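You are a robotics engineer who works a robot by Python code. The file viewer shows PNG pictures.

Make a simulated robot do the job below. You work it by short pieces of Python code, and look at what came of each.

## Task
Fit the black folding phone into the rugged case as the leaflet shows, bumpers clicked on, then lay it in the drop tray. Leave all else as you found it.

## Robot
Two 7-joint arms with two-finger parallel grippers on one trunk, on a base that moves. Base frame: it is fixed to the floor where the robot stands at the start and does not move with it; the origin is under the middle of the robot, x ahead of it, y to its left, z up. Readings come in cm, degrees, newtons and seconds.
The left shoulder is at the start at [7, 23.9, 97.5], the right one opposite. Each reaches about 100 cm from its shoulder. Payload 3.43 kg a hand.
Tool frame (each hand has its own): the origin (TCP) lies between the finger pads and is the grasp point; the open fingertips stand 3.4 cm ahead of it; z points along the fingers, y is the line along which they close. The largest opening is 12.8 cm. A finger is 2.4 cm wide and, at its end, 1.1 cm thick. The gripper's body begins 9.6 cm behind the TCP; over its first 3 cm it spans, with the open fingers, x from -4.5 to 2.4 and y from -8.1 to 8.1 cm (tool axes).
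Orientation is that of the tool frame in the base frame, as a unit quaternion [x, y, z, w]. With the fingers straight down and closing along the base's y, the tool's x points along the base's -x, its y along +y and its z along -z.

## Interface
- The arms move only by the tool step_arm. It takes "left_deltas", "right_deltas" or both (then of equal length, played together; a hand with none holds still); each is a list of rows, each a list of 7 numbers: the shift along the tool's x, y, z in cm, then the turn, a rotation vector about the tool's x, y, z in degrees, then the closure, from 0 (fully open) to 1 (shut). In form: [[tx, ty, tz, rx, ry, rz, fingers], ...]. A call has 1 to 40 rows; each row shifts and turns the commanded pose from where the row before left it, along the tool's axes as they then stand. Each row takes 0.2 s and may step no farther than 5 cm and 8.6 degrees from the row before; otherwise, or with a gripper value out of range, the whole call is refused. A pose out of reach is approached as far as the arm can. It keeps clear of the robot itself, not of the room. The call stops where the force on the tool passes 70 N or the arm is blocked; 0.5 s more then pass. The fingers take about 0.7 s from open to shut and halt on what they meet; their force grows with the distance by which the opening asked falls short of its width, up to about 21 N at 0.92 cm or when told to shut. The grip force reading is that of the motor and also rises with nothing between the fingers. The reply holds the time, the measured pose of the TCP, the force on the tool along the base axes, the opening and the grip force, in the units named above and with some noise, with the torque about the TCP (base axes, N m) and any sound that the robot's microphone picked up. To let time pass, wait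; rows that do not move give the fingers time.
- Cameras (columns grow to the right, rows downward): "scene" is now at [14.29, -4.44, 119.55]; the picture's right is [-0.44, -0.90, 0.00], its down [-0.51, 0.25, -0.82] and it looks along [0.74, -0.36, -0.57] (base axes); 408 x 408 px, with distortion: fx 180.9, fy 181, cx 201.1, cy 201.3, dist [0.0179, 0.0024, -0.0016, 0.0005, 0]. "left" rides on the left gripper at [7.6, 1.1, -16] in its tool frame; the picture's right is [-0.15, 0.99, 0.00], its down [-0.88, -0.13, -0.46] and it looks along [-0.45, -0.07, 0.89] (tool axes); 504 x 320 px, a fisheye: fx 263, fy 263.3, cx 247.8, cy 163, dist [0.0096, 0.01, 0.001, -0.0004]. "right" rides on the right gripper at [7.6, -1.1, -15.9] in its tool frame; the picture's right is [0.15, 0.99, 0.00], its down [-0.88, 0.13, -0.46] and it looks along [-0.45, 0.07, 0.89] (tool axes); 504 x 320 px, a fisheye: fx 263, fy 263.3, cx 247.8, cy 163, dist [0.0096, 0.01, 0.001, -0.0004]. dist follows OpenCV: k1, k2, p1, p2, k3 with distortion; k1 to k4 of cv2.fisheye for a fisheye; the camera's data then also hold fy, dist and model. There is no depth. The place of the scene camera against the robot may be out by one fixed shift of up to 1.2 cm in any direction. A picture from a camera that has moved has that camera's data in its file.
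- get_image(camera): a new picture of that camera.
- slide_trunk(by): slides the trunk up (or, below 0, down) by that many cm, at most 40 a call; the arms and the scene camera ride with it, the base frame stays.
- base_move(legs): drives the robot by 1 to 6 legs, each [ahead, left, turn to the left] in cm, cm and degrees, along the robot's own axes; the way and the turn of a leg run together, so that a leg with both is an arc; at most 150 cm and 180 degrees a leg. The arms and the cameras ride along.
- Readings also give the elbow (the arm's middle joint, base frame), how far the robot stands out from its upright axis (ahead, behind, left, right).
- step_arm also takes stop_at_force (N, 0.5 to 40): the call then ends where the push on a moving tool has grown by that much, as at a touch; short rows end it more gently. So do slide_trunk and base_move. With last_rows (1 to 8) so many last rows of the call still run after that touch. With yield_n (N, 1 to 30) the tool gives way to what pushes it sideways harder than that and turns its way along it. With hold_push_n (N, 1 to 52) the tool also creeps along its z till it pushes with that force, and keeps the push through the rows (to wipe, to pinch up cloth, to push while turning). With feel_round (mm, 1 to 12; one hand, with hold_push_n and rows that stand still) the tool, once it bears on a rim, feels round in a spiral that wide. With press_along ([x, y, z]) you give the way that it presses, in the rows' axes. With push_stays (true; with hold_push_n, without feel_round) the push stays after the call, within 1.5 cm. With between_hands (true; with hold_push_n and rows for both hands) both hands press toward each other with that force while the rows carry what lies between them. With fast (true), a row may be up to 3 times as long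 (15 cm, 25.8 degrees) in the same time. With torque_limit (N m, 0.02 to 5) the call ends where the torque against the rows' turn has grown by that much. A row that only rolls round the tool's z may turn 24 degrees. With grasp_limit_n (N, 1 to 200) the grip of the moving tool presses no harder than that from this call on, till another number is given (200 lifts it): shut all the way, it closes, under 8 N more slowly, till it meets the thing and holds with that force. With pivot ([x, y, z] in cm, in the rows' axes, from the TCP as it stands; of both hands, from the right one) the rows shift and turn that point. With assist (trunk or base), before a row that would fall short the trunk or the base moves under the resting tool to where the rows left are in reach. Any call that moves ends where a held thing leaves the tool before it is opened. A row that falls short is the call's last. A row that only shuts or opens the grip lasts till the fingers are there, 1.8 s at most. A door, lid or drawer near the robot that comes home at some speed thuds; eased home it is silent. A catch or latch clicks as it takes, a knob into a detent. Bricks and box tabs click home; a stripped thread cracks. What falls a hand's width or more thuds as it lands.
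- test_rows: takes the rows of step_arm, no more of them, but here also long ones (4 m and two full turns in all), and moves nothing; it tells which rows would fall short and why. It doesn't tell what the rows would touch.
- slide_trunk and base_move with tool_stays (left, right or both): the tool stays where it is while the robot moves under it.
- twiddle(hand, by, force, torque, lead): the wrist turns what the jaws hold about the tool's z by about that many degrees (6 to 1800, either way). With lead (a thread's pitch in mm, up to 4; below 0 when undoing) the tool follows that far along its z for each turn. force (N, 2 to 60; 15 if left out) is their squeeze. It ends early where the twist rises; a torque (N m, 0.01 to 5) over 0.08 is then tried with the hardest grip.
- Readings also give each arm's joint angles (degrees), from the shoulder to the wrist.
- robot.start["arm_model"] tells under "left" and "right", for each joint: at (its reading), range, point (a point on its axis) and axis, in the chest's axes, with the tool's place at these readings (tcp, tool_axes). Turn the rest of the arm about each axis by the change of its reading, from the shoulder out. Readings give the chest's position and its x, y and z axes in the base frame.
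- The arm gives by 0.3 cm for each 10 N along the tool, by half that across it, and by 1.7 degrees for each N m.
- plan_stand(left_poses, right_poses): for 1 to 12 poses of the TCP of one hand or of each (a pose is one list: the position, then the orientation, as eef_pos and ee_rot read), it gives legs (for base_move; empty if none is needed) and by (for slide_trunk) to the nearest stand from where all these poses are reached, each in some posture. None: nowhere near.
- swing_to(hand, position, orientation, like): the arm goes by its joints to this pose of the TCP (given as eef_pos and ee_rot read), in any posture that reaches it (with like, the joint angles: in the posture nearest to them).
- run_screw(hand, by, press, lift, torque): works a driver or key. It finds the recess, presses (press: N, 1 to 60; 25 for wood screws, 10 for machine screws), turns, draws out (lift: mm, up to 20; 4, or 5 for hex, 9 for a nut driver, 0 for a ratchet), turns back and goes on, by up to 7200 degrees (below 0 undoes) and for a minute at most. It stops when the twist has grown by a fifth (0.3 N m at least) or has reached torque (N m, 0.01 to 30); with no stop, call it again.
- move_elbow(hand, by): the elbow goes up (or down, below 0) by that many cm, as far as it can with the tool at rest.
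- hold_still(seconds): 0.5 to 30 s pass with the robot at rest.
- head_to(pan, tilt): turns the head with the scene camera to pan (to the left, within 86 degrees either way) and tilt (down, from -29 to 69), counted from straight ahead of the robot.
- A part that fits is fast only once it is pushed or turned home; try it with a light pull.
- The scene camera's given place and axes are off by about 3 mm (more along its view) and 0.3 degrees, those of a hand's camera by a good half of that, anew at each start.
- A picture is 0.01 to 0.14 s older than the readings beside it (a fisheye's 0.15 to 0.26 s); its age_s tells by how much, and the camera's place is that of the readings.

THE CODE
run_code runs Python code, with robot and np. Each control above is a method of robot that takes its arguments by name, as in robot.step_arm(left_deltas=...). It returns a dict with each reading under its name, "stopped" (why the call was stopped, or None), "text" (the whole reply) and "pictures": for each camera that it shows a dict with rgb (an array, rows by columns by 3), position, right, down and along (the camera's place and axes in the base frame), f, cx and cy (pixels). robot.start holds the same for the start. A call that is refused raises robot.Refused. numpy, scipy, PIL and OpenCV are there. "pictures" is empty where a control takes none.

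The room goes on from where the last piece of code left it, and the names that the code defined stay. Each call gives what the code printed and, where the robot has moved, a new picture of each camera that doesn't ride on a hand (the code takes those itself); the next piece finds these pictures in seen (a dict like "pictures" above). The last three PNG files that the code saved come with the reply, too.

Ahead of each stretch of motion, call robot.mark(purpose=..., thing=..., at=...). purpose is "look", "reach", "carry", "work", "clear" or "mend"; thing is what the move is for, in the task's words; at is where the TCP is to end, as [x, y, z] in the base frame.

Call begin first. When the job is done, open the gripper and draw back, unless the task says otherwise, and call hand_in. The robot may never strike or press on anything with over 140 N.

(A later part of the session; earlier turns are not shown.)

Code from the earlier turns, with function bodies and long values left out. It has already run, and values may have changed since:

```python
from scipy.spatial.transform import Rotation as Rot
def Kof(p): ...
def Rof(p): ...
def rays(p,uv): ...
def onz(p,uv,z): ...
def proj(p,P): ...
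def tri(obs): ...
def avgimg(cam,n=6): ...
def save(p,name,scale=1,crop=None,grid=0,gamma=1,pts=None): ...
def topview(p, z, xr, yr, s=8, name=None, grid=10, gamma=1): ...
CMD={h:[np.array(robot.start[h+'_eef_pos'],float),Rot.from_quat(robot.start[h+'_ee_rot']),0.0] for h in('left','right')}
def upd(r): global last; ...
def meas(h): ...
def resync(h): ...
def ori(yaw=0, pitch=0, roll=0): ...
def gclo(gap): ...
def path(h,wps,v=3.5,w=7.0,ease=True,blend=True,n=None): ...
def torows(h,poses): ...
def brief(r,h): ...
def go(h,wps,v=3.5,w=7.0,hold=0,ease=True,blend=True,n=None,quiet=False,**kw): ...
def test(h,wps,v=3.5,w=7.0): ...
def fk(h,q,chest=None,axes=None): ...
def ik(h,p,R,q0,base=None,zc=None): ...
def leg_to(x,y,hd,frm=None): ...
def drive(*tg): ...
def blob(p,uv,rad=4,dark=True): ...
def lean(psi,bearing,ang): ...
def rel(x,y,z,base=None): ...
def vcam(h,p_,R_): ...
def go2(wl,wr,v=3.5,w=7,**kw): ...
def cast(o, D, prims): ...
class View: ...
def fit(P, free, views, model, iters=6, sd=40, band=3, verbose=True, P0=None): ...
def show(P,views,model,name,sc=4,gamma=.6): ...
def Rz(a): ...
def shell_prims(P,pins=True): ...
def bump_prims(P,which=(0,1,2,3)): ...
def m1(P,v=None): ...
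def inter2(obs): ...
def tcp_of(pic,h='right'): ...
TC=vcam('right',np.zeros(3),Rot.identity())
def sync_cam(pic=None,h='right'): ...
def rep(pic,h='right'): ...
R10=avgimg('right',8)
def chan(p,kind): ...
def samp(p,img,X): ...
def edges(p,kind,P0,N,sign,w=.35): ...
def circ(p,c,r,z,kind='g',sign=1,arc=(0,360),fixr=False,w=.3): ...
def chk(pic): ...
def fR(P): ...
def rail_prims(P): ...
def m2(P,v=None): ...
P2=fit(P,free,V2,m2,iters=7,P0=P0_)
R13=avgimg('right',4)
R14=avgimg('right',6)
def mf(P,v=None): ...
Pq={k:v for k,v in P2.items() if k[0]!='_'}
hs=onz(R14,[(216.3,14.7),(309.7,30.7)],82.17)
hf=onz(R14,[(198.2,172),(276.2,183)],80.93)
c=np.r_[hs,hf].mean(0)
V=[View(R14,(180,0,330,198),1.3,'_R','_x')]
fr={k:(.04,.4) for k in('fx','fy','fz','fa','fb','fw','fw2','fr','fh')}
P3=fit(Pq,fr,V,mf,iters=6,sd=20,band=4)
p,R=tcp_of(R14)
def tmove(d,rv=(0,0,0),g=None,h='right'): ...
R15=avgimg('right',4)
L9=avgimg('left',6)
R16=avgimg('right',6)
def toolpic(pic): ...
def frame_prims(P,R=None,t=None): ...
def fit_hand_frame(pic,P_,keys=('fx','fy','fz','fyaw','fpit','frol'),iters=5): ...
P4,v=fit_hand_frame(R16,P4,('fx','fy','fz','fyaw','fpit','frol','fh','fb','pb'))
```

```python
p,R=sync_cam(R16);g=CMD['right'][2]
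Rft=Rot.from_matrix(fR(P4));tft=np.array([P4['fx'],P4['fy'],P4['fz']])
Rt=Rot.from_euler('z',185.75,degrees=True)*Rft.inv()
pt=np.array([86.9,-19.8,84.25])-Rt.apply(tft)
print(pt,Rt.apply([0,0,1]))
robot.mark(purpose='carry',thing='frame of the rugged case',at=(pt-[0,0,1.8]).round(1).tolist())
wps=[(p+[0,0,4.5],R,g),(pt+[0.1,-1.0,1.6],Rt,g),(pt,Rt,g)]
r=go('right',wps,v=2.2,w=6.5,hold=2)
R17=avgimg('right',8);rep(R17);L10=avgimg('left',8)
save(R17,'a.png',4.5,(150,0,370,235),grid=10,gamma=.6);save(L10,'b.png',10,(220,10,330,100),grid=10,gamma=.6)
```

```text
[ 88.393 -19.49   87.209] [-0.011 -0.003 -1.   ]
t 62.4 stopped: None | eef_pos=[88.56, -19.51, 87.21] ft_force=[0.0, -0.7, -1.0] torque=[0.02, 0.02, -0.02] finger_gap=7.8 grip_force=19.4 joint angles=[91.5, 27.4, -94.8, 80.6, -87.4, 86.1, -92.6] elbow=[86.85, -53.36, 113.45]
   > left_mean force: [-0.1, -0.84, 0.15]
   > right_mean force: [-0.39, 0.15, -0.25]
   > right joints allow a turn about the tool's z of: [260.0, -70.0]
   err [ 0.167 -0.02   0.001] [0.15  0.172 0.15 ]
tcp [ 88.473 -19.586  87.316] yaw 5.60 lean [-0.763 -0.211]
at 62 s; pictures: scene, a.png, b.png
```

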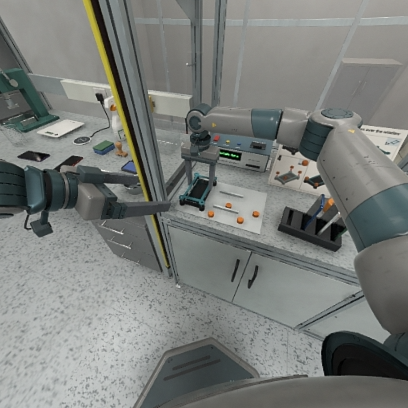

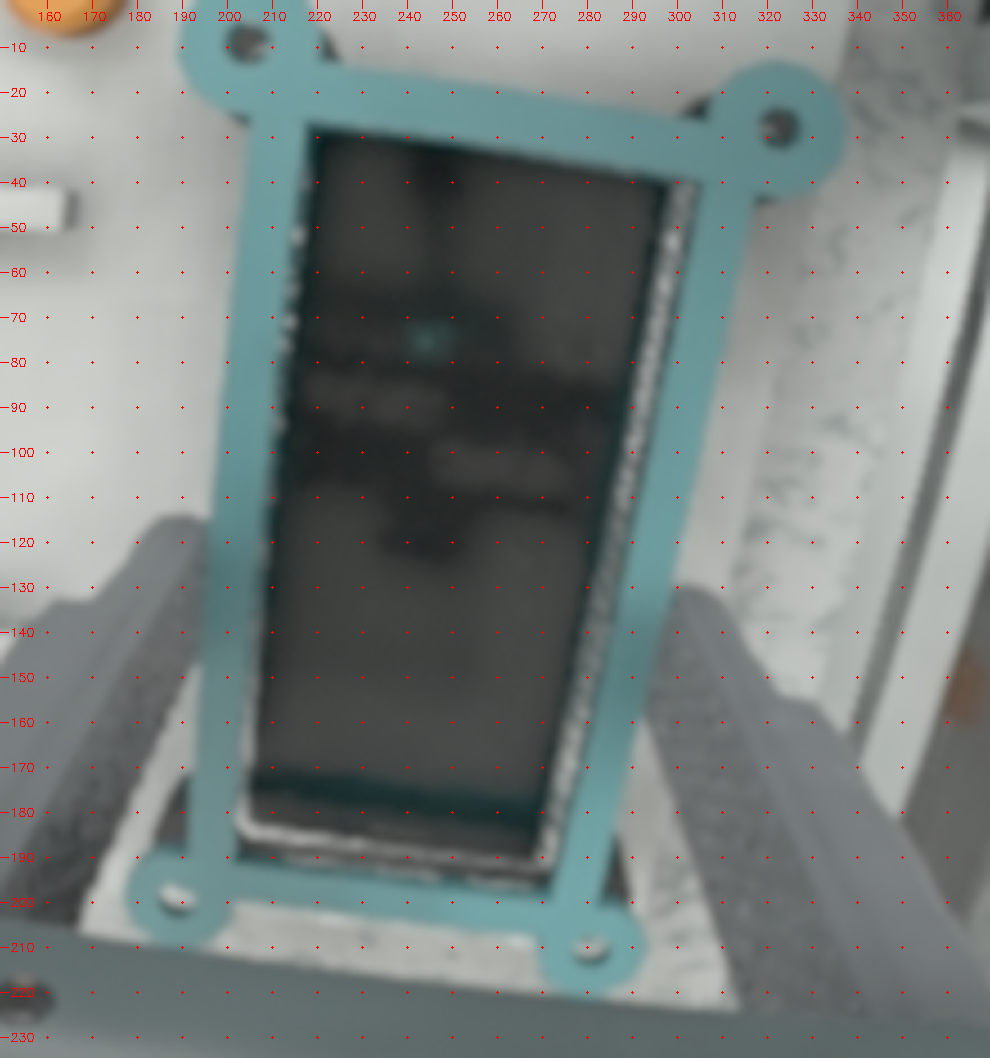

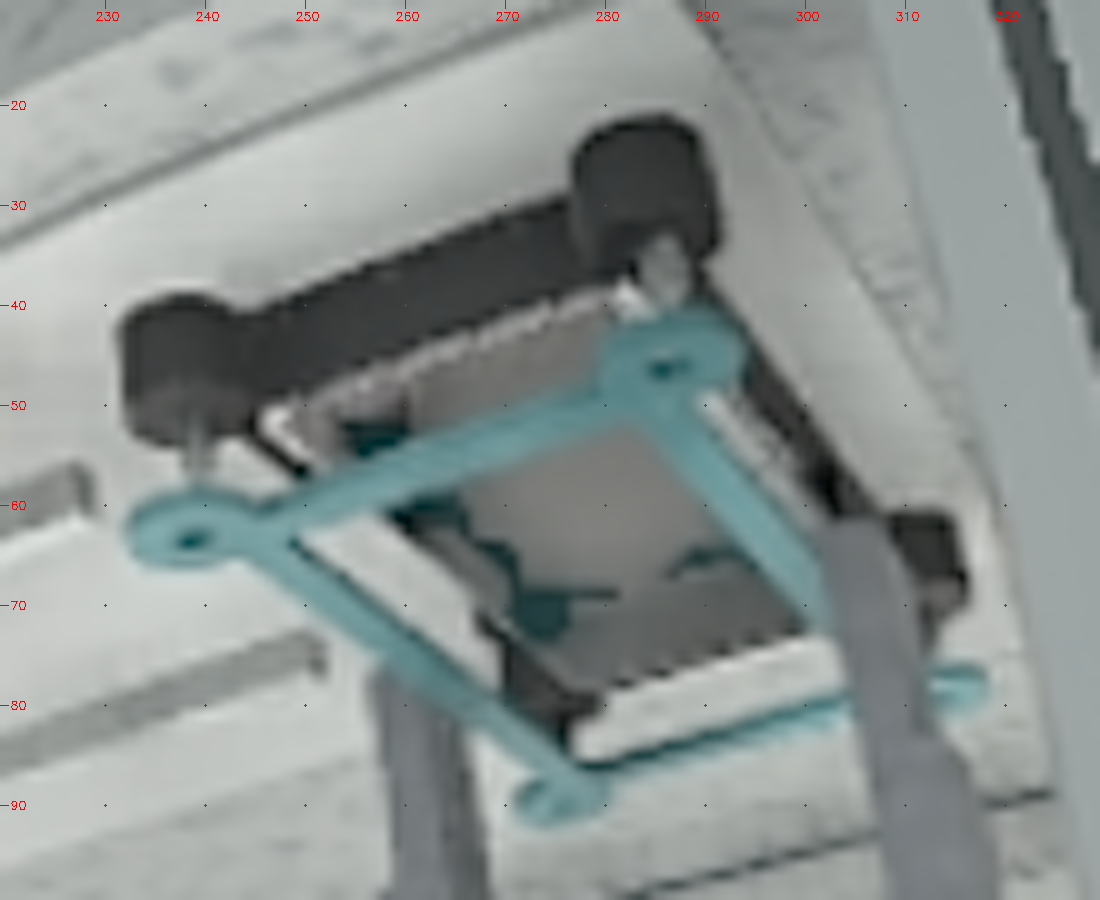

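```python
def phone_prims(P):
    R=Rz(P['syaw']);t=np.array([P['sx'],P['sy'],P['z0']])+R@[P['qx'],P['qy'],0];R=Rz(P['syaw']+P['qyaw'])
    return [('box',R,t,([-P['qa'],-P['qb'],P['fl']],[P['qa'],P['qb'],P['qh']-.01]),16),('box',R,t,([-P['qa']+P['e1'],-P['qb']+P['e2'],1],[P['qa']-P['e1'],P['qb']-P['e3'],P['qh']]),40)]
def ms(P,v=None): return shell_prims(P)+phone_prims(P)
P5={k:v for k,v in P4.items()};P5.update(sx=87.03,sy=-19.83,syaw=5.8,z0=80.45,qx=0.03,qy=-.08,qyaw=-.3,qa=7.0,qb=3.35,qh=1.8,e1=.2,e2=.2,e3=.45,fb=3.97)
v13=View(R13,(170,5,342,226),1.3,'_R','_x')
v13.exclude([(170,105),(195,108),(192,150),(170,205)]);v13.exclude([(297,122),(342,122),(342,226),(312,226),(291,160)]);v13.exclude([(170,206),(240,214),(342,224),(342,230),(170,230)]);v13.exclude([(219,50),(293,60),(262,205),(208,198)])
ks={k:(.04,.3) for k in('sx','sy','z0','qx','qy','qa','qb','e1','e2','e3','pinr','a','b')};ks.update(syaw=(.3,1),qyaw=(.3,1),qh=(.04,.1))
P5=fit(P5,ks,[v13],ms,iters=6,sd=20,band=4);show(P5,[v13],ms,'a.png',2.5)
def mall(P,v=None): return shell_prims(P)+phone_prims(P)+frame_prims(P)
def relfit(Rp_,Lp_,P_,iters=6):
    p,R=tcp_of(Rp_);t=p+R.apply(tft);e=(R*Rft).as_euler('ZYX',degrees=True)
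    Q=dict(P_);Q.update(fx=t[0],fy=t[1],fz=t[2],fyaw=e[0],fpit=e[1],frol=e[2],plug=0)
    vr=View(Rp_,(170,0,342,226),1.3,'_R','_x')
    vr.exclude([(170,105),(197,105),(194,160),(170,200)]);vr.exclude([(296,122),(342,122),(342,226),(310,226),(288,165)]);vr.exclude([(170,206),(240,214),(342,224),(342,230),(170,230)]);vr.exclude([(226,40),(288,50),(263,185),(213,178)])
    vl=View(Lp_,(224,14,325,98),.6,'_L','_y');vl.exclude([(301,60),(309,60),(316,98),(303,98)]);vl.exclude([(255,76),(258,74),(267,82),(268,98),(256,98)]);vl.exclude([(252,51),(280,41),(279,46),(254,57)])
    ks={k:(.04,.3) for k in('sx','sy','z0','fx','fy','fz','_ytx','_yty','_ytz')};ks.update({k:(.3,1) for k in('syaw','fyaw','fpit','frol')});ks.update({k:(.07,.25) for k in('_Lrx','_Lry','_Lrz')})
    Q=fit(Q,ks,[vr,vl],mall,iters=iters,sd=20,band=3)
    Rs=Rz(Q['syaw']);ts=np.array([Q['sx'],Q['sy'],Q['z0']+Q['pinh']])
    for a,b in((-1,-1),(-1,1),(1,-1),(1,1)):
        hole=fR(Q)@[-a*Q['pa'],-b*Q['pb'],-.15]+[Q['fx'],Q['fy'],Q['fz']];print(a,b,'hole-pin tip',Rs.T@(hole-ts)-[a*Q['pa'],b*Q['pb'],0])
    print('dyaw',(Q['fyaw']-180-Q['syaw']+180)%360-180)
    show(Q,[vr],mall,'b.png',2.5);show(Q,[vl],mall,'c.png',4.5);return Q
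P6=dict(P5);P6.update(sx=86.9,sy=-19.75,_ytx=.35,_yty=-.2,_ytz=0.)
P6=relfit(R17,L10,P6,8)
```

```text
0 [25.3] 2.31
1 [24.5] 1.67
2 [24.6] 3.31
3 [24.7] 0.75
4 [24.8] 0.57
5 [24.8] 1.13
sx=87.025(0.002) sy=-19.842(0.001) z0=80.461(0.007) qx=0.059(0.007) qy=-0.070(0.002) qa=6.961(0.007) qb=3.271(0.003) e1=0.071(0.001) e2=0.066(0.001) e3=0.192(0.002) pinr=0.316(0.003) a=7.523(0.003) b=3.938(0.002) syaw=5.761(0.013) qyaw=-0.023(0.021) qh=1.903(0.015)
0 [16.5, 19.0] 2.29
1 [13.9, 15.9] 2.43
2 [12.1, 14.3] 1.13
3 [11.3, 14.1] 0.74
4 [11.2, 14.1] 0.65
5 [11.2, 14.2] 0.61
6 [11.2, 14.2] 0.37
7 [11.2, 14.2] 0.82
sx=87.132(0.003) sy=-19.801(0.002) z0=80.557(0.005) fx=86.944(0.002) fy=-19.911(0.002) fz=84.374(0.004) _ytx=0.514(0.008) _yty=-0.360(0.008) _ytz=0.021(0.008) syaw=5.662(0.014) fyaw=-174.311(0.015) fpit=-0.926(0.023) frol=0.671(0.044) _Lrx=0.119(0.007) _Lry=0.052(0.011) _Lrz=-0.024(0.012)
-1 -1 hole-pin tip [-0.196 -0.097  1.075]
-1 1 hole-pin tip [-0.202 -0.097  0.979]
1 -1 hole-pin tip [-0.198 -0.089  0.825]
1 1 hole-pin tip [-0.204 -0.09   0.729]
dyaw 0.026908407842540782
at 62 s; pictures: a.png, b.png, c.png
```

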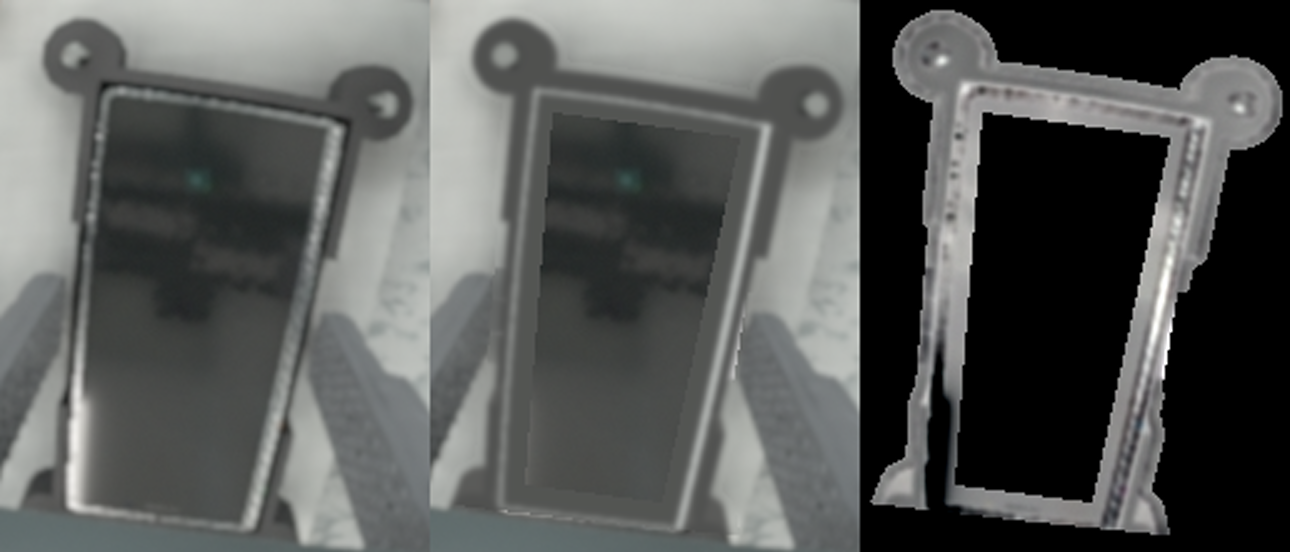

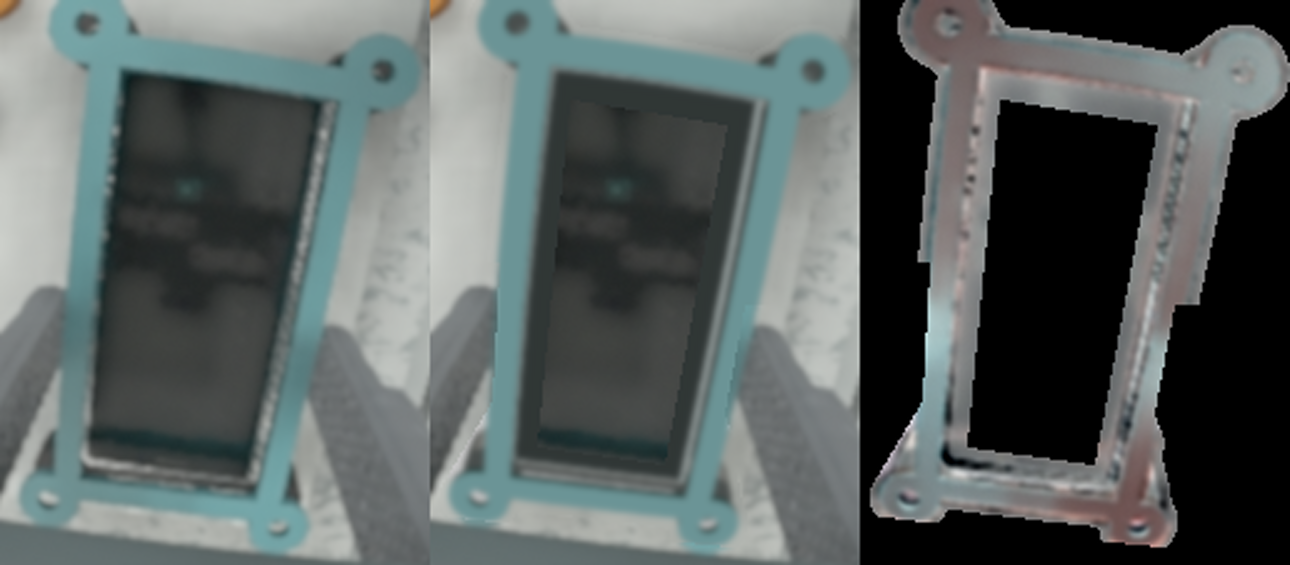

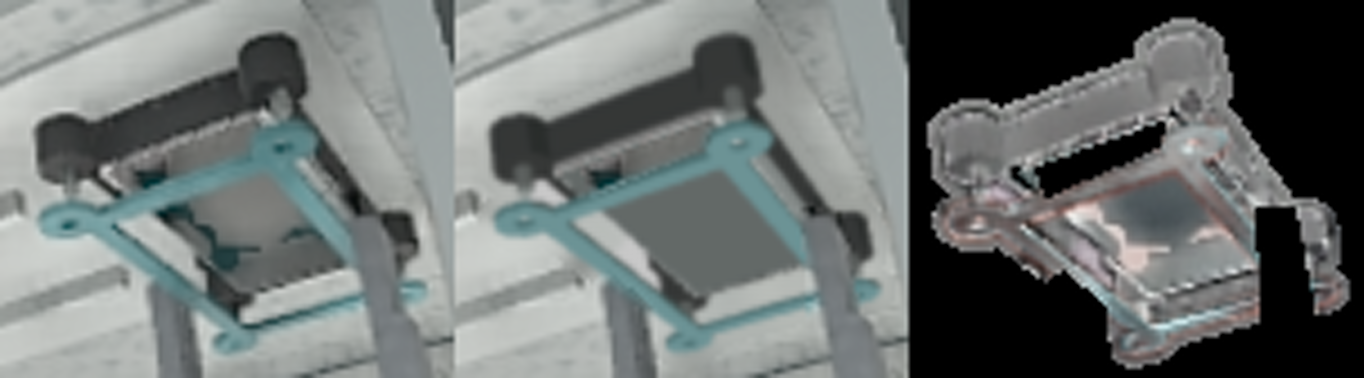

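```python
def wmove(d,rv=(0,0,0),piv=(0,0,0),yaw=5.7,g=None):
    p,R,g0=CMD['right'];dR=Rot.from_rotvec(Rz(yaw)@np.radians(rv));c=p+R.apply(piv);R2=dR*R
    return (c+Rz(yaw)@np.array(d,float)-R2.apply(piv),R2,g0 if g is None else g)
r=go('right',[wmove([0.2,0.09,-0.65],[0.4,-0.65,0],tft)],n=2,hold=2)
R18=avgimg('right',8);rep(R18);L11=avgimg('left',8)
P7=relfit(R18,L11,P6,7)
```

```text
t 63.3 stopped: None | eef_pos=[88.69, -19.45, 86.6] ft_force=[0.1, 0.7, 0.4] torque=[-0.02, -0.01, 0.0] finger_gap=7.8 grip_force=20.2 joint angles=[91.0, 27.4, -95.1, 80.9, -88.4, 85.3, -92.3] elbow=[86.84, -53.56, 112.9]
   > left_mean force: [-0.21, -0.17, -0.34]
   > right_mean force: [0.09, -0.11, -0.47]
   > right joints allow a turn about the tool's z of: [260.0, -70.0]
   err [ 0.138 -0.045  0.023] [-0.28   0.092  0.264]
tcp [ 88.565 -19.505  86.608] yaw 5.69 lean [-0.175  0.004]
0 [11.3, 17.8] 1.56
1 [11.0, 16.7] 0.96
2 [10.8, 16.6] 0.88
3 [10.7, 16.4] 0.79
4 [10.7, 16.2] 0.29
5 [10.7, 16.2] 0.23
6 [10.7, 16.2] 0.18
sx=87.059(0.004) sy=-19.863(0.002) z0=80.518(0.006) fx=87.112(0.002) fy=-19.816(0.001) fz=83.615(0.005) _ytx=0.351(0.009) _yty=-0.436(0.010) _ytz=0.046(0.010) syaw=5.690(0.015) fyaw=-174.301(0.015) fpit=-0.077(0.027) frol=0.345(0.050) _Lrx=0.106(0.009) _Lry=0.028(0.012) _Lrz=0.047(0.015)
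-1 -1 hole-pin tip [0.058 0.039 0.217]
-1 1 hole-pin tip [0.057 0.039 0.167]
1 -1 hole-pin tip [0.058 0.042 0.196]
1 1 hole-pin tip [0.057 0.042 0.147]
dyaw 0.009091264122332632
at 63 s; pictures: scene, b.png, c.png
```

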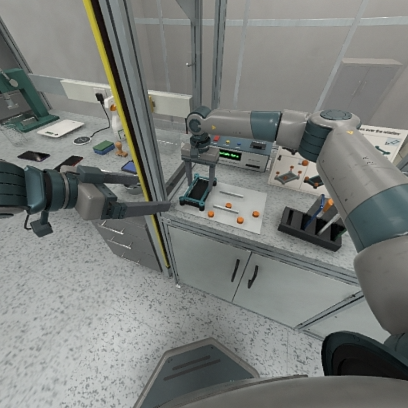

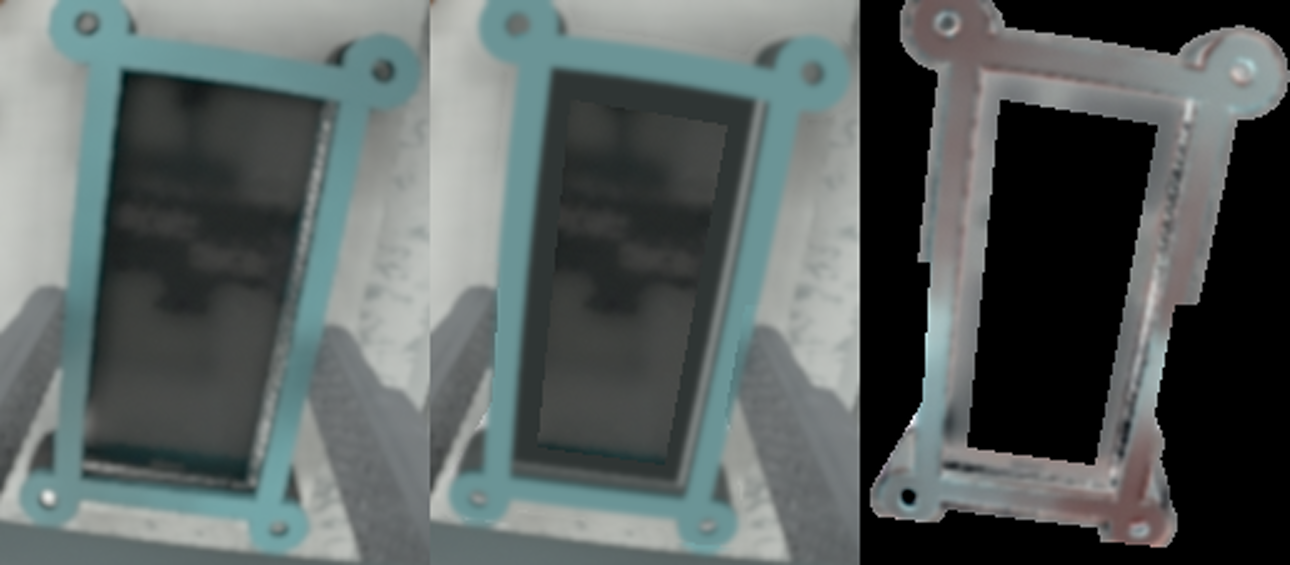

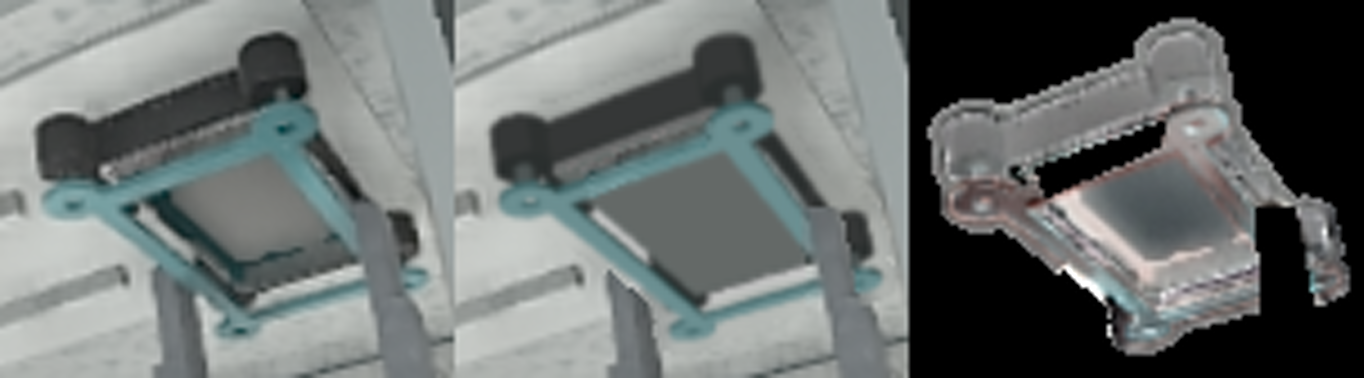

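```python
w1=wmove([-0.045,-0.035,-0.15]);w2=wmove([-0.045,-0.035,-1.5])
r=go('right',[w1,w2],v=.16,ease=False,blend=False,stop_at_force=4)
R19=avgimg('right',8);rep(R19);L12=avgimg('left',8)
save(R19,'a.png',4.5,(150,0,370,235),grid=10,gamma=.6);save(L12,'b.png',10,(220,10,330,100),grid=10,gamma=.6)
```

```text
t 66.0 stopped: stopped in row 10 (right hand): the force on the tool changed by as much as was asked; the commanded pose now lies on the row's line, as far along as the tool got | eef_pos=[88.57, -19.62, 85.45] ft_force=[0.4, 0.2, -0.5] torque=[0.02, 0.05, -0.02] finger_gap=7.8 grip_force=19.7 joint angles=[90.2, 27.4, -95.3, 80.8, -89.0, 84.6, -92.3] elbow=[87.27, -53.45, 112.09]
   > right joints allow a turn about the tool's z of: [260.0, -70.0]
   > stopped in row 10 (right hand): the force on the tool changed by as much as was asked; the commanded pose now lies on the row's line, as far along as the tool got
   err [ 0.059 -0.176  0.373] [-0.28   0.092  0.264]
tcp [ 88.411 -19.543  85.542] yaw 5.66 lean [-0.231  0.062]
at 66 s; pictures: scene, a.png, b.png
```

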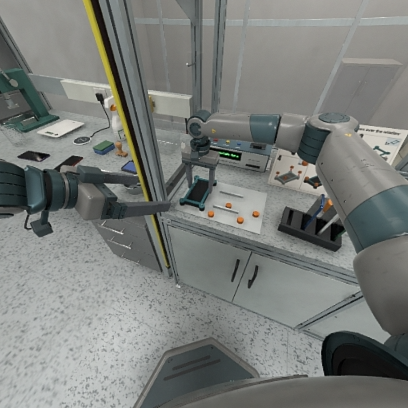

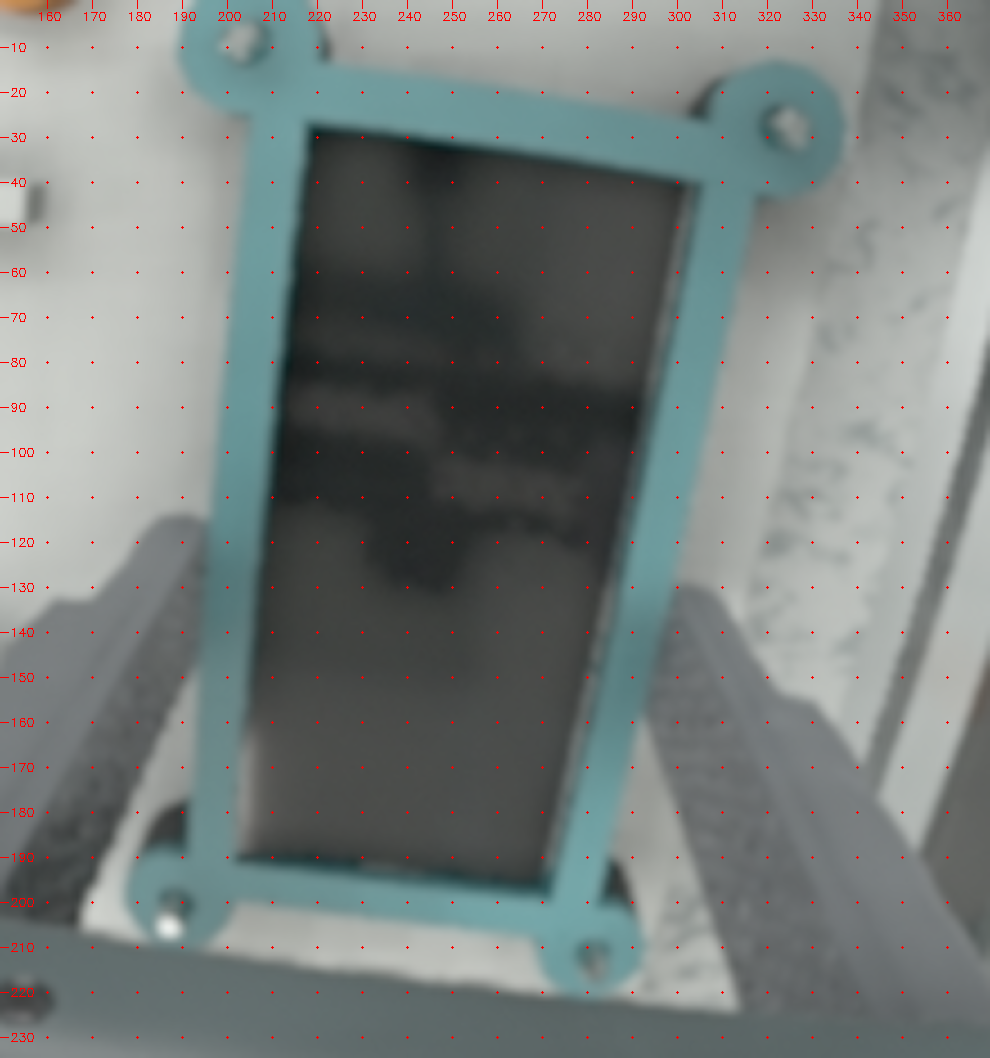

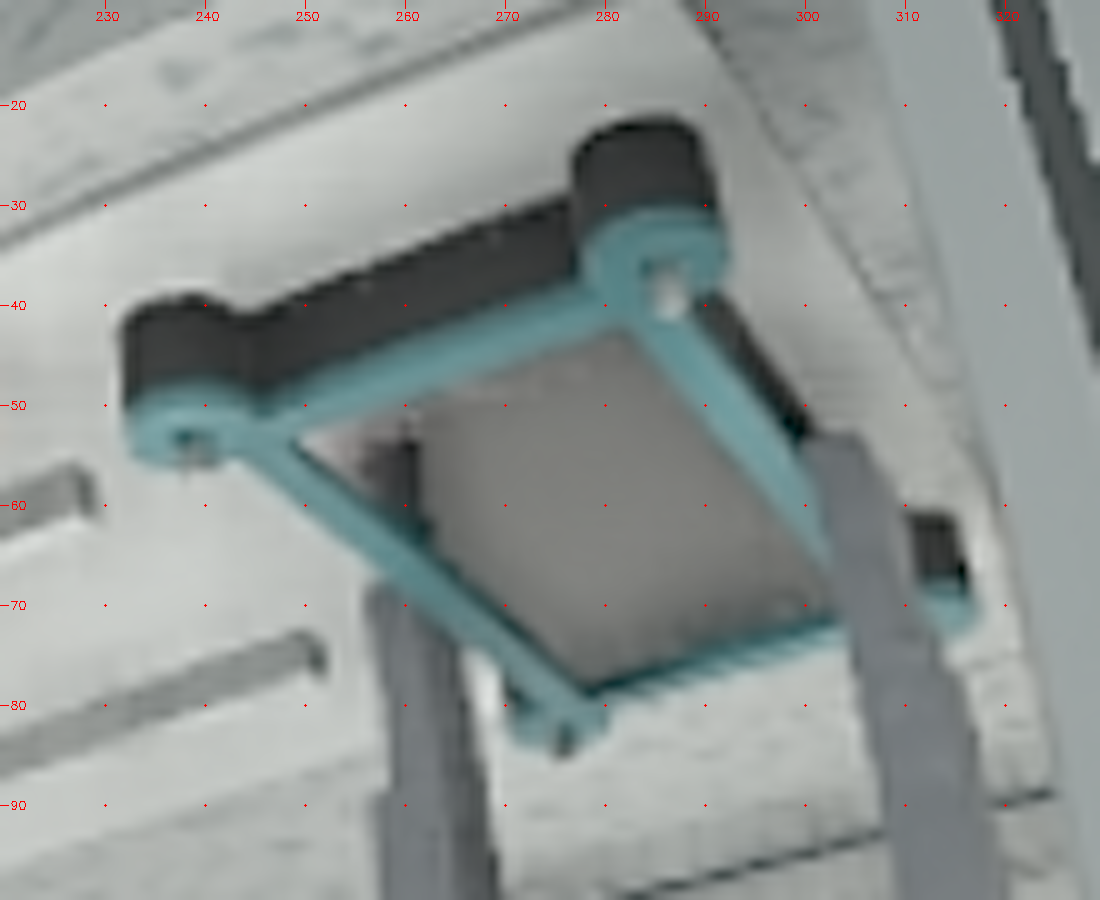

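```python
print('post corner',onz(R10,[(355,42),(364,5)],80.35),'groove',onz(R10,[(367,48),(334,168)],80.0))
p,R=sync_cam(R19)
OFF=np.array([.4,-.22]);BP=[np.array([P2['b%dx'%i],P2['b%dy'%i]])+OFF for i in range(4)]
robot.mark(purpose='clear',thing='frame of the rugged case',at=[88.4,-19.6,88.5])
r=go('right',[(None,None,gclo(9.0))],n=2,hold=1,quiet=True)
R20=avgimg('right',4)
Rv=ori(5.7)
robot.mark(purpose='reach',thing='first bumper',at=[*BP[3].round(1),84.3])
r=go('right',[(p+[0,0,3.2],R,gclo(9.0)),([*(BP[3]+[.3,2]),88.3],Rv,gclo(4.2)),([*BP[3],86.3],Rv,gclo(3.8))],v=2.2,hold=2)
R21=avgimg('right',6);rep(R21);L13=avgimg('left',8)
save(R21,'a.png',4,(130,0,400,235),grid=10,gamma=.8);save(L13,'b.png',7,(170,10,330,110),grid=10,gamma=.6)
```

```text
post corner [[ 76.436 -12.139  80.35 ]
 [ 72.891 -12.336  80.35 ]] groove [[ 76.491 -10.684  80.   ]
 [ 88.896  -9.479  80.   ]]
t 70.0 stopped: None | eef_pos=[85.89, -33.46, 86.15] ft_force=[-0.3, 0.2, -0.4] torque=[-0.01, 0.0, 0.0] finger_gap=3.91 grip_force=0.0 joint angles=[90.8, 46.1, -95.0, 107.3, -91.2, 85.2, -84.4] elbow=[89.13, -67.46, 112.7]
   > left_mean force: [-0.15, -0.3, 0.32]
   > right_mean force: [-0.07, 0.22, -0.02]
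   > right joints allow a turn about the tool's z of: [250.0, -80.0]
   err [ 0.248 -0.016 -0.15 ] [0.343 0.017 0.031]
tcp [ 85.816 -33.568  86.265] yaw 5.64 lean [0.145 0.193]
at 70 s; pictures: scene, a.png, b.png
```

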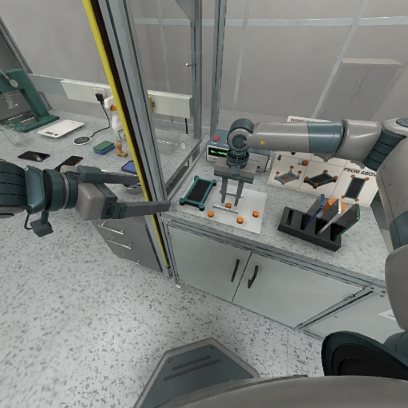

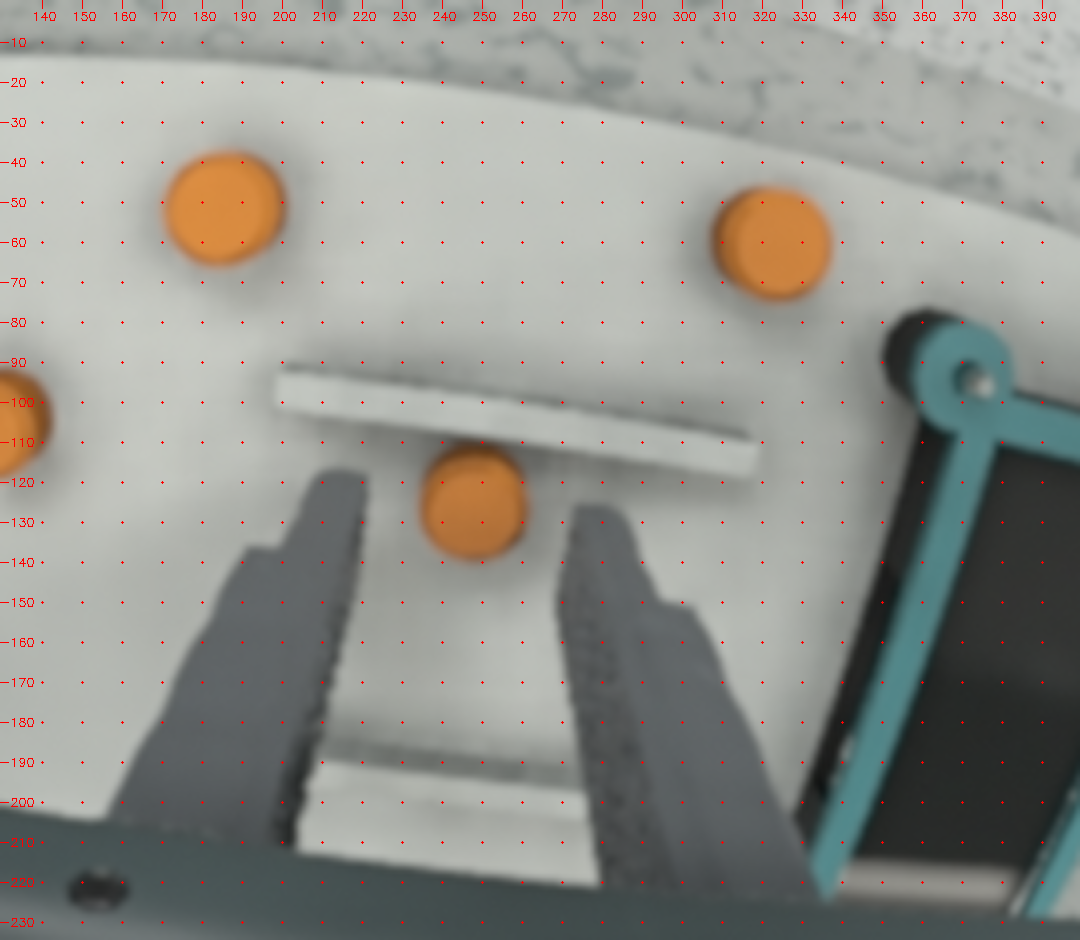

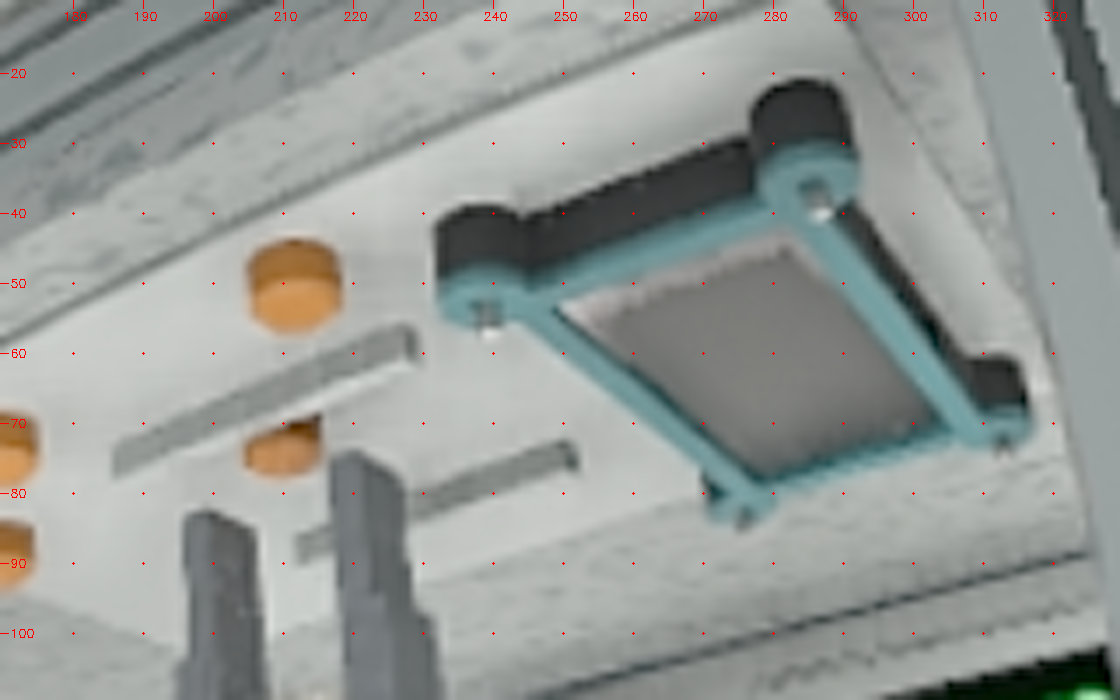

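```python
def mb(P,v=None): return bump_prims(P)
Pb=dict(P2);Pb.update({k:0 for k in Pb if k[0]=='_'});Pb.update(_xtx=-.4,_xty=.22,br=1.11,bh=1.2)
v=View(R21,(105,25,345,150),1.3,'_R','_x');v.exclude([(180,115),(224,115),(224,150),(180,150)]);v.exclude([(268,122),(310,122),(310,150),(266,150)])
Pb=fit(Pb,{k:(.04,.4) for k in('_xtx','_xty','_xtz','br','b3x','b3y')},[v],mb,iters=5,sd=20,verbose=False)
p,R=tcp_of(R21);bb=np.array([Pb['b3x']-Pb['_xtx'],Pb['b3y']-Pb['_xty'],Pb['z0']-Pb['_xtz']]);bt=R.inv().apply(bb-p);print('bumper base',bb,'in tool',bt)
print('tips',onz(TC,[(221.3,118),(219.5,144),(272.7,125.7),(268.3,151)],3.4))
```

```text
_xtx=-0.195(0.003) _xty=0.356(0.002) _xtz=-0.034(0.007) br=1.130(0.002) b3x=85.154(0.005) b3y=-33.250(0.006)
bumper base [ 85.349 -33.606  80.548] in tool [ 0.484 -0.009  5.715]
tips [[ 1.295 -2.213  3.4  ]
 [-0.891 -2.121  3.4  ]
 [ 1.255  1.811  3.4  ]
 [-0.927  1.856  3.4  ]]
at 70 s; pictures: none, as the robot has not moved
```

```python
r=go('right',[tmove([bt[0]-.1,bt[1]+.17,0.8],g=gclo(3.5)),tmove([bt[0]-.1,bt[1]+.17,bt[2]-3.75],g=gclo(3.3))],v=.5,ease=False,blend=False,stop_at_force=4)
if not r['stopped']:
    r=go('right',[(None,None,gclo(0.9))],n=4,hold=1,ease=False)
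R22=avgimg('right',6);rep(R22);L14=avgimg('left',6)
save(R22,'a.png',8,(190,90,310,190),grid=10,gamma=.8);save(L14,'b.png',10,(170,40,270,110),grid=10,gamma=.6)
```

```text
t 71.5 stopped: None | eef_pos=[85.44, -33.31, 84.28] ft_force=[0.2, -0.1, 1.0] torque=[0.0, -0.02, 0.02] finger_gap=3.28 grip_force=0.0 joint angles=[90.1, 45.6, -97.0, 107.5, -92.3, 83.1, -83.6] elbow=[88.8, -66.89, 112.08]
   > right joints allow a turn about the tool's z of: [250.0, -80.0]
   err [ 0.196  0.012 -0.055] [0.229 0.011 0.031]
t 73.1 stopped: None | eef_pos=[85.49, -33.36, 84.27] ft_force=[0.3, -0.4, 1.0] torque=[0.01, 0.0, 0.03] finger_gap=2.19 grip_force=20.6 joint angles=[90.1, 45.7, -96.9, 107.4, -92.1, 83.2, -83.8] elbow=[88.88, -67.18, 111.93]
   > left_mean force: [0.06, -0.05, 0.05]
   > right_mean force: [0.16, -0.2, 0.43]
   > right joints allow a turn about the tool's z of: [250.0, -80.0]
   err [ 0.246 -0.038 -0.065] [0.109 0.12  0.031]
tcp [ 85.494 -33.339  84.258] yaw 5.68 lean [-0.107  0.066]
at 73 s; pictures: scene, a.png, b.png
```

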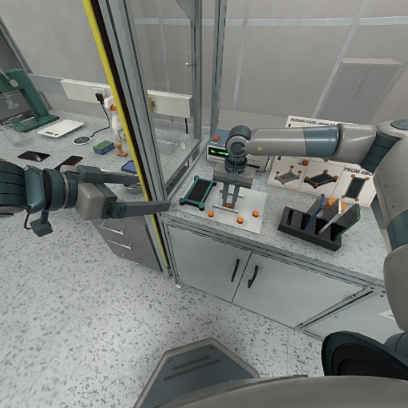

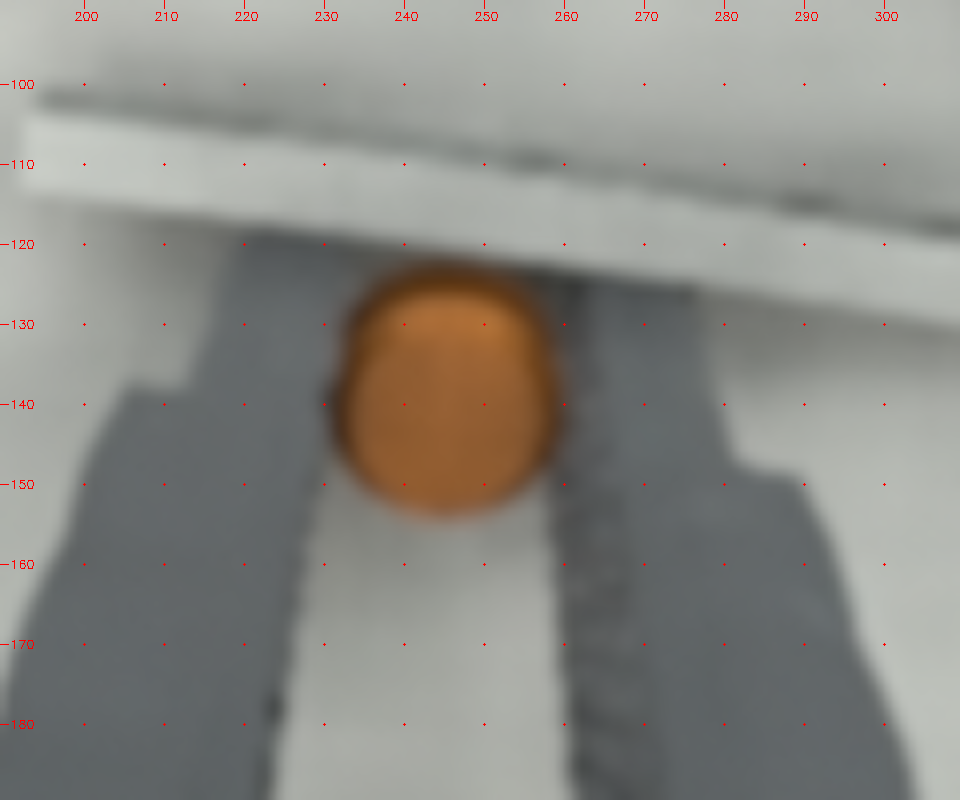

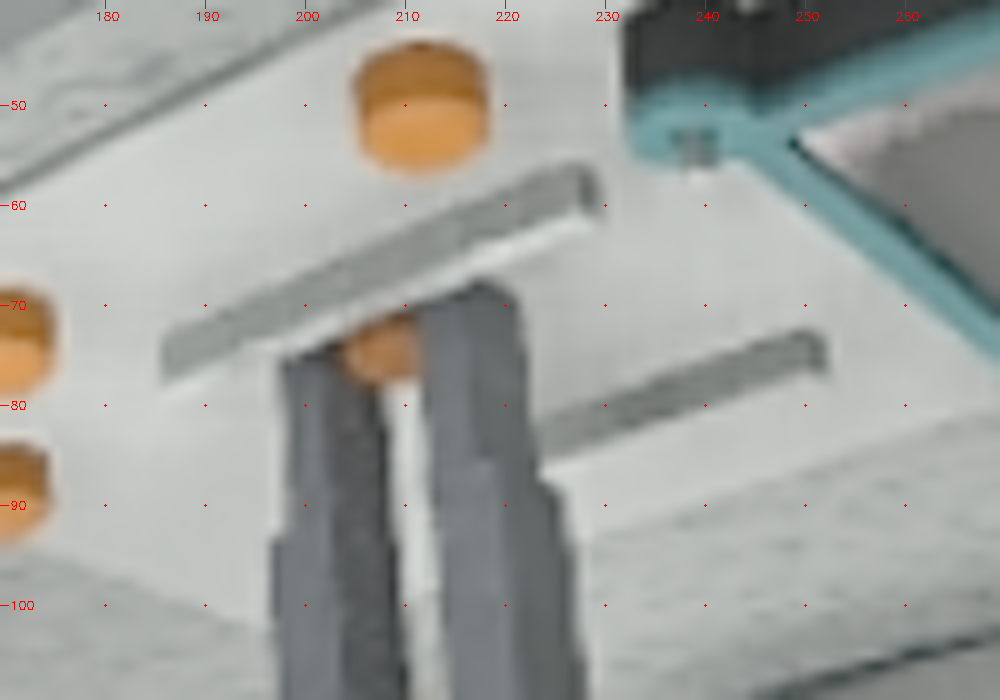

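```python
SC=np.array([87.02,-19.85,80.53]);SY=5.7
PIN={n:SC+Rz(SY)@[a*7.737,b*4.13,2.77] for n,(a,b) in dict(FR=(1,-1),NR=(-1,-1),NL=(-1,1),FL=(1,1)).items()};SGN=dict(FR=(1,-1),NR=(-1,-1),NL=(-1,1),FL=(1,1))
def inhand(pic,zbase=80.54):
    p,R=tcp_of(pic);c0=onz(pic,proj(pic,p+R.apply([.1,-.17,2.7])),zbase+1.2)
    a=np.degrees(np.arctan2(*(c0-pic['position'])[1::-1]))
    c=circ(pic,c0,1.1,zbase+1.2,'or',-1,arc=(a-100,a+100));print('top circle',c)
    return R.inv().apply([c[0],c[1],zbase]-p),R.inv().apply([0,0,1])
bh_t,bn_t=inhand(R22);print(bh_t,bn_t)
p,R=sync_cam(R22);g=CMD['right'][2]
tg=PIN['FR']+[0,0,.8]-R.apply(bh_t)
robot.mark(purpose='carry',thing='first bumper',at=(tg-[0,0,1.5]).round(1).tolist())
r=go('right',[(p+[0,0,4.2],R,g),(tg+[-.3,-.3,.9],R,g),(tg,R,g)],v=2.0,hold=2)
R23=avgimg('right',8);rep(R23);L15=avgimg('left',8)
DONE=[]
def finger_prims(p,R,gap):
    o=[];M=R.as_matrix()
    for s in(-1,1):
        for th,z0,z1 in((1.1,0.3,3.4),(1.45,-3,.5),(1.45,-6,-3),(1.45,-9.6,-6)):
            y0,y1=sorted([-.17+s*gap/2,-.17+s*(gap/2+th)]);o.append(('box',M,p,([-1.05,y0,z0],[1.28,y1,z1]),60+3*(s+1)//2))
    o.append(('box',M,p,([-4.5,-8,-13],[2.55,8,-9.4]),90))
    return o
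def case_prims(P):
    Rs=Rz(P['syaw']);t=np.array([P['sx'],P['sy'],P['z0']])
    o=shell_prims(P)+phone_prims(P)+frame_prims(P,Rs,t+Rs@[P.get('ox',0),P.get('oy',0),P['fzo']])
    for n in DONE: o.append(('cyl',Rs,t,(SGN[n][0]*P['pa'],SGN[n][1]*P['pb'],1.11,P['fzo']+.15+P.get('dz'+n,0),P['fzo']+1.35+P.get('dz'+n,0)),7))
    return o
def bumpfit(Rp_,Lp_,name,P_,iters=6,gap=2.2):
    p,R=tcp_of(Rp_);b=p+R.apply(bh_t);Q=dict(P_);Q.update(hx=b[0],hy=b[1],hz=b[2],plug=0)
    n=R.apply(bn_t);Rb=Rot.from_rotvec(np.cross([0,0,1],n)).as_matrix()
    def m(P,v=None): return case_prims(P)+[('cyl',Rb,np.array([P['hx'],P['hy'],P['hz']]),(0,0,1.11,0,1.2),50)]+finger_prims(p,R,gap)
    uv=proj(Rp_,list(PIN.values()));lo=np.clip(uv.min(0)-24,0,None).astype(int);hi=np.minimum(uv.max(0)+24,[504,222]).astype(int)
    vr=View(Rp_,(lo[0],lo[1],hi[0],hi[1]),1.3,'_R','_x');vl=View(Lp_,(224,14,328,100),.6,'_L','_y')
    for v in(vr,vl): v.exclude(proj(v.cpic(Q),[[Q['sx'],Q['sy'],82.35]+Rz(SY)@[a*6.0,b_*2.4,0] for a,b_ in((1,1),(1,-1),(0,-1),(-1,-1),(-1,1),(0,1))]))
    ks={k:(.04,.3) for k in('sx','sy','z0','hx','hy','_ytx','_yty','_ytz')};ks.update(hz=(.04,.1),syaw=(.3,1));ks.update({k:(.07,.25) for k in('_Lrx','_Lry','_Lrz')})
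    Q=fit(Q,ks,[vr,vl],m,iters=iters,sd=20,band=3,verbose=False)
    Rs=Rz(Q['syaw']);off=Rs.T@(np.array([Q['hx']-Q['sx'],Q['hy']-Q['sy'],Q['hz']-Q['z0']-Q['pinh']]))-[SGN[name][0]*Q['pa'],SGN[name][1]*Q['pb'],0]
    print('bumper base - pin tip (shell axes)',off,'in hand',R.inv().apply(np.array([Q['hx'],Q['hy'],Q['hz']])-p))
    show(Q,[vr],m,'b.png',2.5);show(Q,[vl],m,'c.png',4.2);return Q,off
P8=dict(P7);P8['fzo']=1.95
P8,off=bumpfit(R23,L15,'FR',P8)
save(R23,'a.png',8,(190,80,310,180),grid=10,gamma=.7)
```

```text
top circle [ 85.552 -33.468   1.02    0.016]
[-0.051 -0.139  3.718] [ 0.002  0.001 -1.   ]
t 75.8 stopped: None | eef_pos=[94.85, -22.98, 87.78] ft_force=[-0.8, -0.3, -0.6] torque=[0.0, -0.01, -0.01] finger_gap=2.19 grip_force=20.8 joint angles=[91.3, 31.4, -93.5, 75.5, -88.5, 87.1, -101.7] elbow=[87.78, -56.41, 113.15]
   > left_mean force: [-0.16, 0.28, 0.36]
   > right_mean force: [0.86, 0.61, 0.02]
   > right joints allow a turn about the tool's z of: [270.0, -70.0]
   err [-0.221  0.082 -0.038] [ 0.054 -0.216 -0.062]
tcp [ 94.985 -23.112  87.801] yaw 5.60 lean [0.138 0.092]
sx=87.234(0.003) sy=-19.941(0.002) z0=80.518(0.006) hx=94.984(0.009) hy=-23.297(0.005) _ytx=0.646(0.012) _yty=-0.496(0.012) _ytz=0.016(0.012) hz=84.096(0.018) syaw=5.814(0.018) _Lrx=0.177(0.010) _Lry=-0.022(0.014) _Lrz=0.090(0.019)
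bumper base - pin tip (shell axes) [-0.367  0.006  0.813] in hand [ 0.029 -0.189  3.704]
at 76 s; pictures: scene, b.png, c.png, a.png
```

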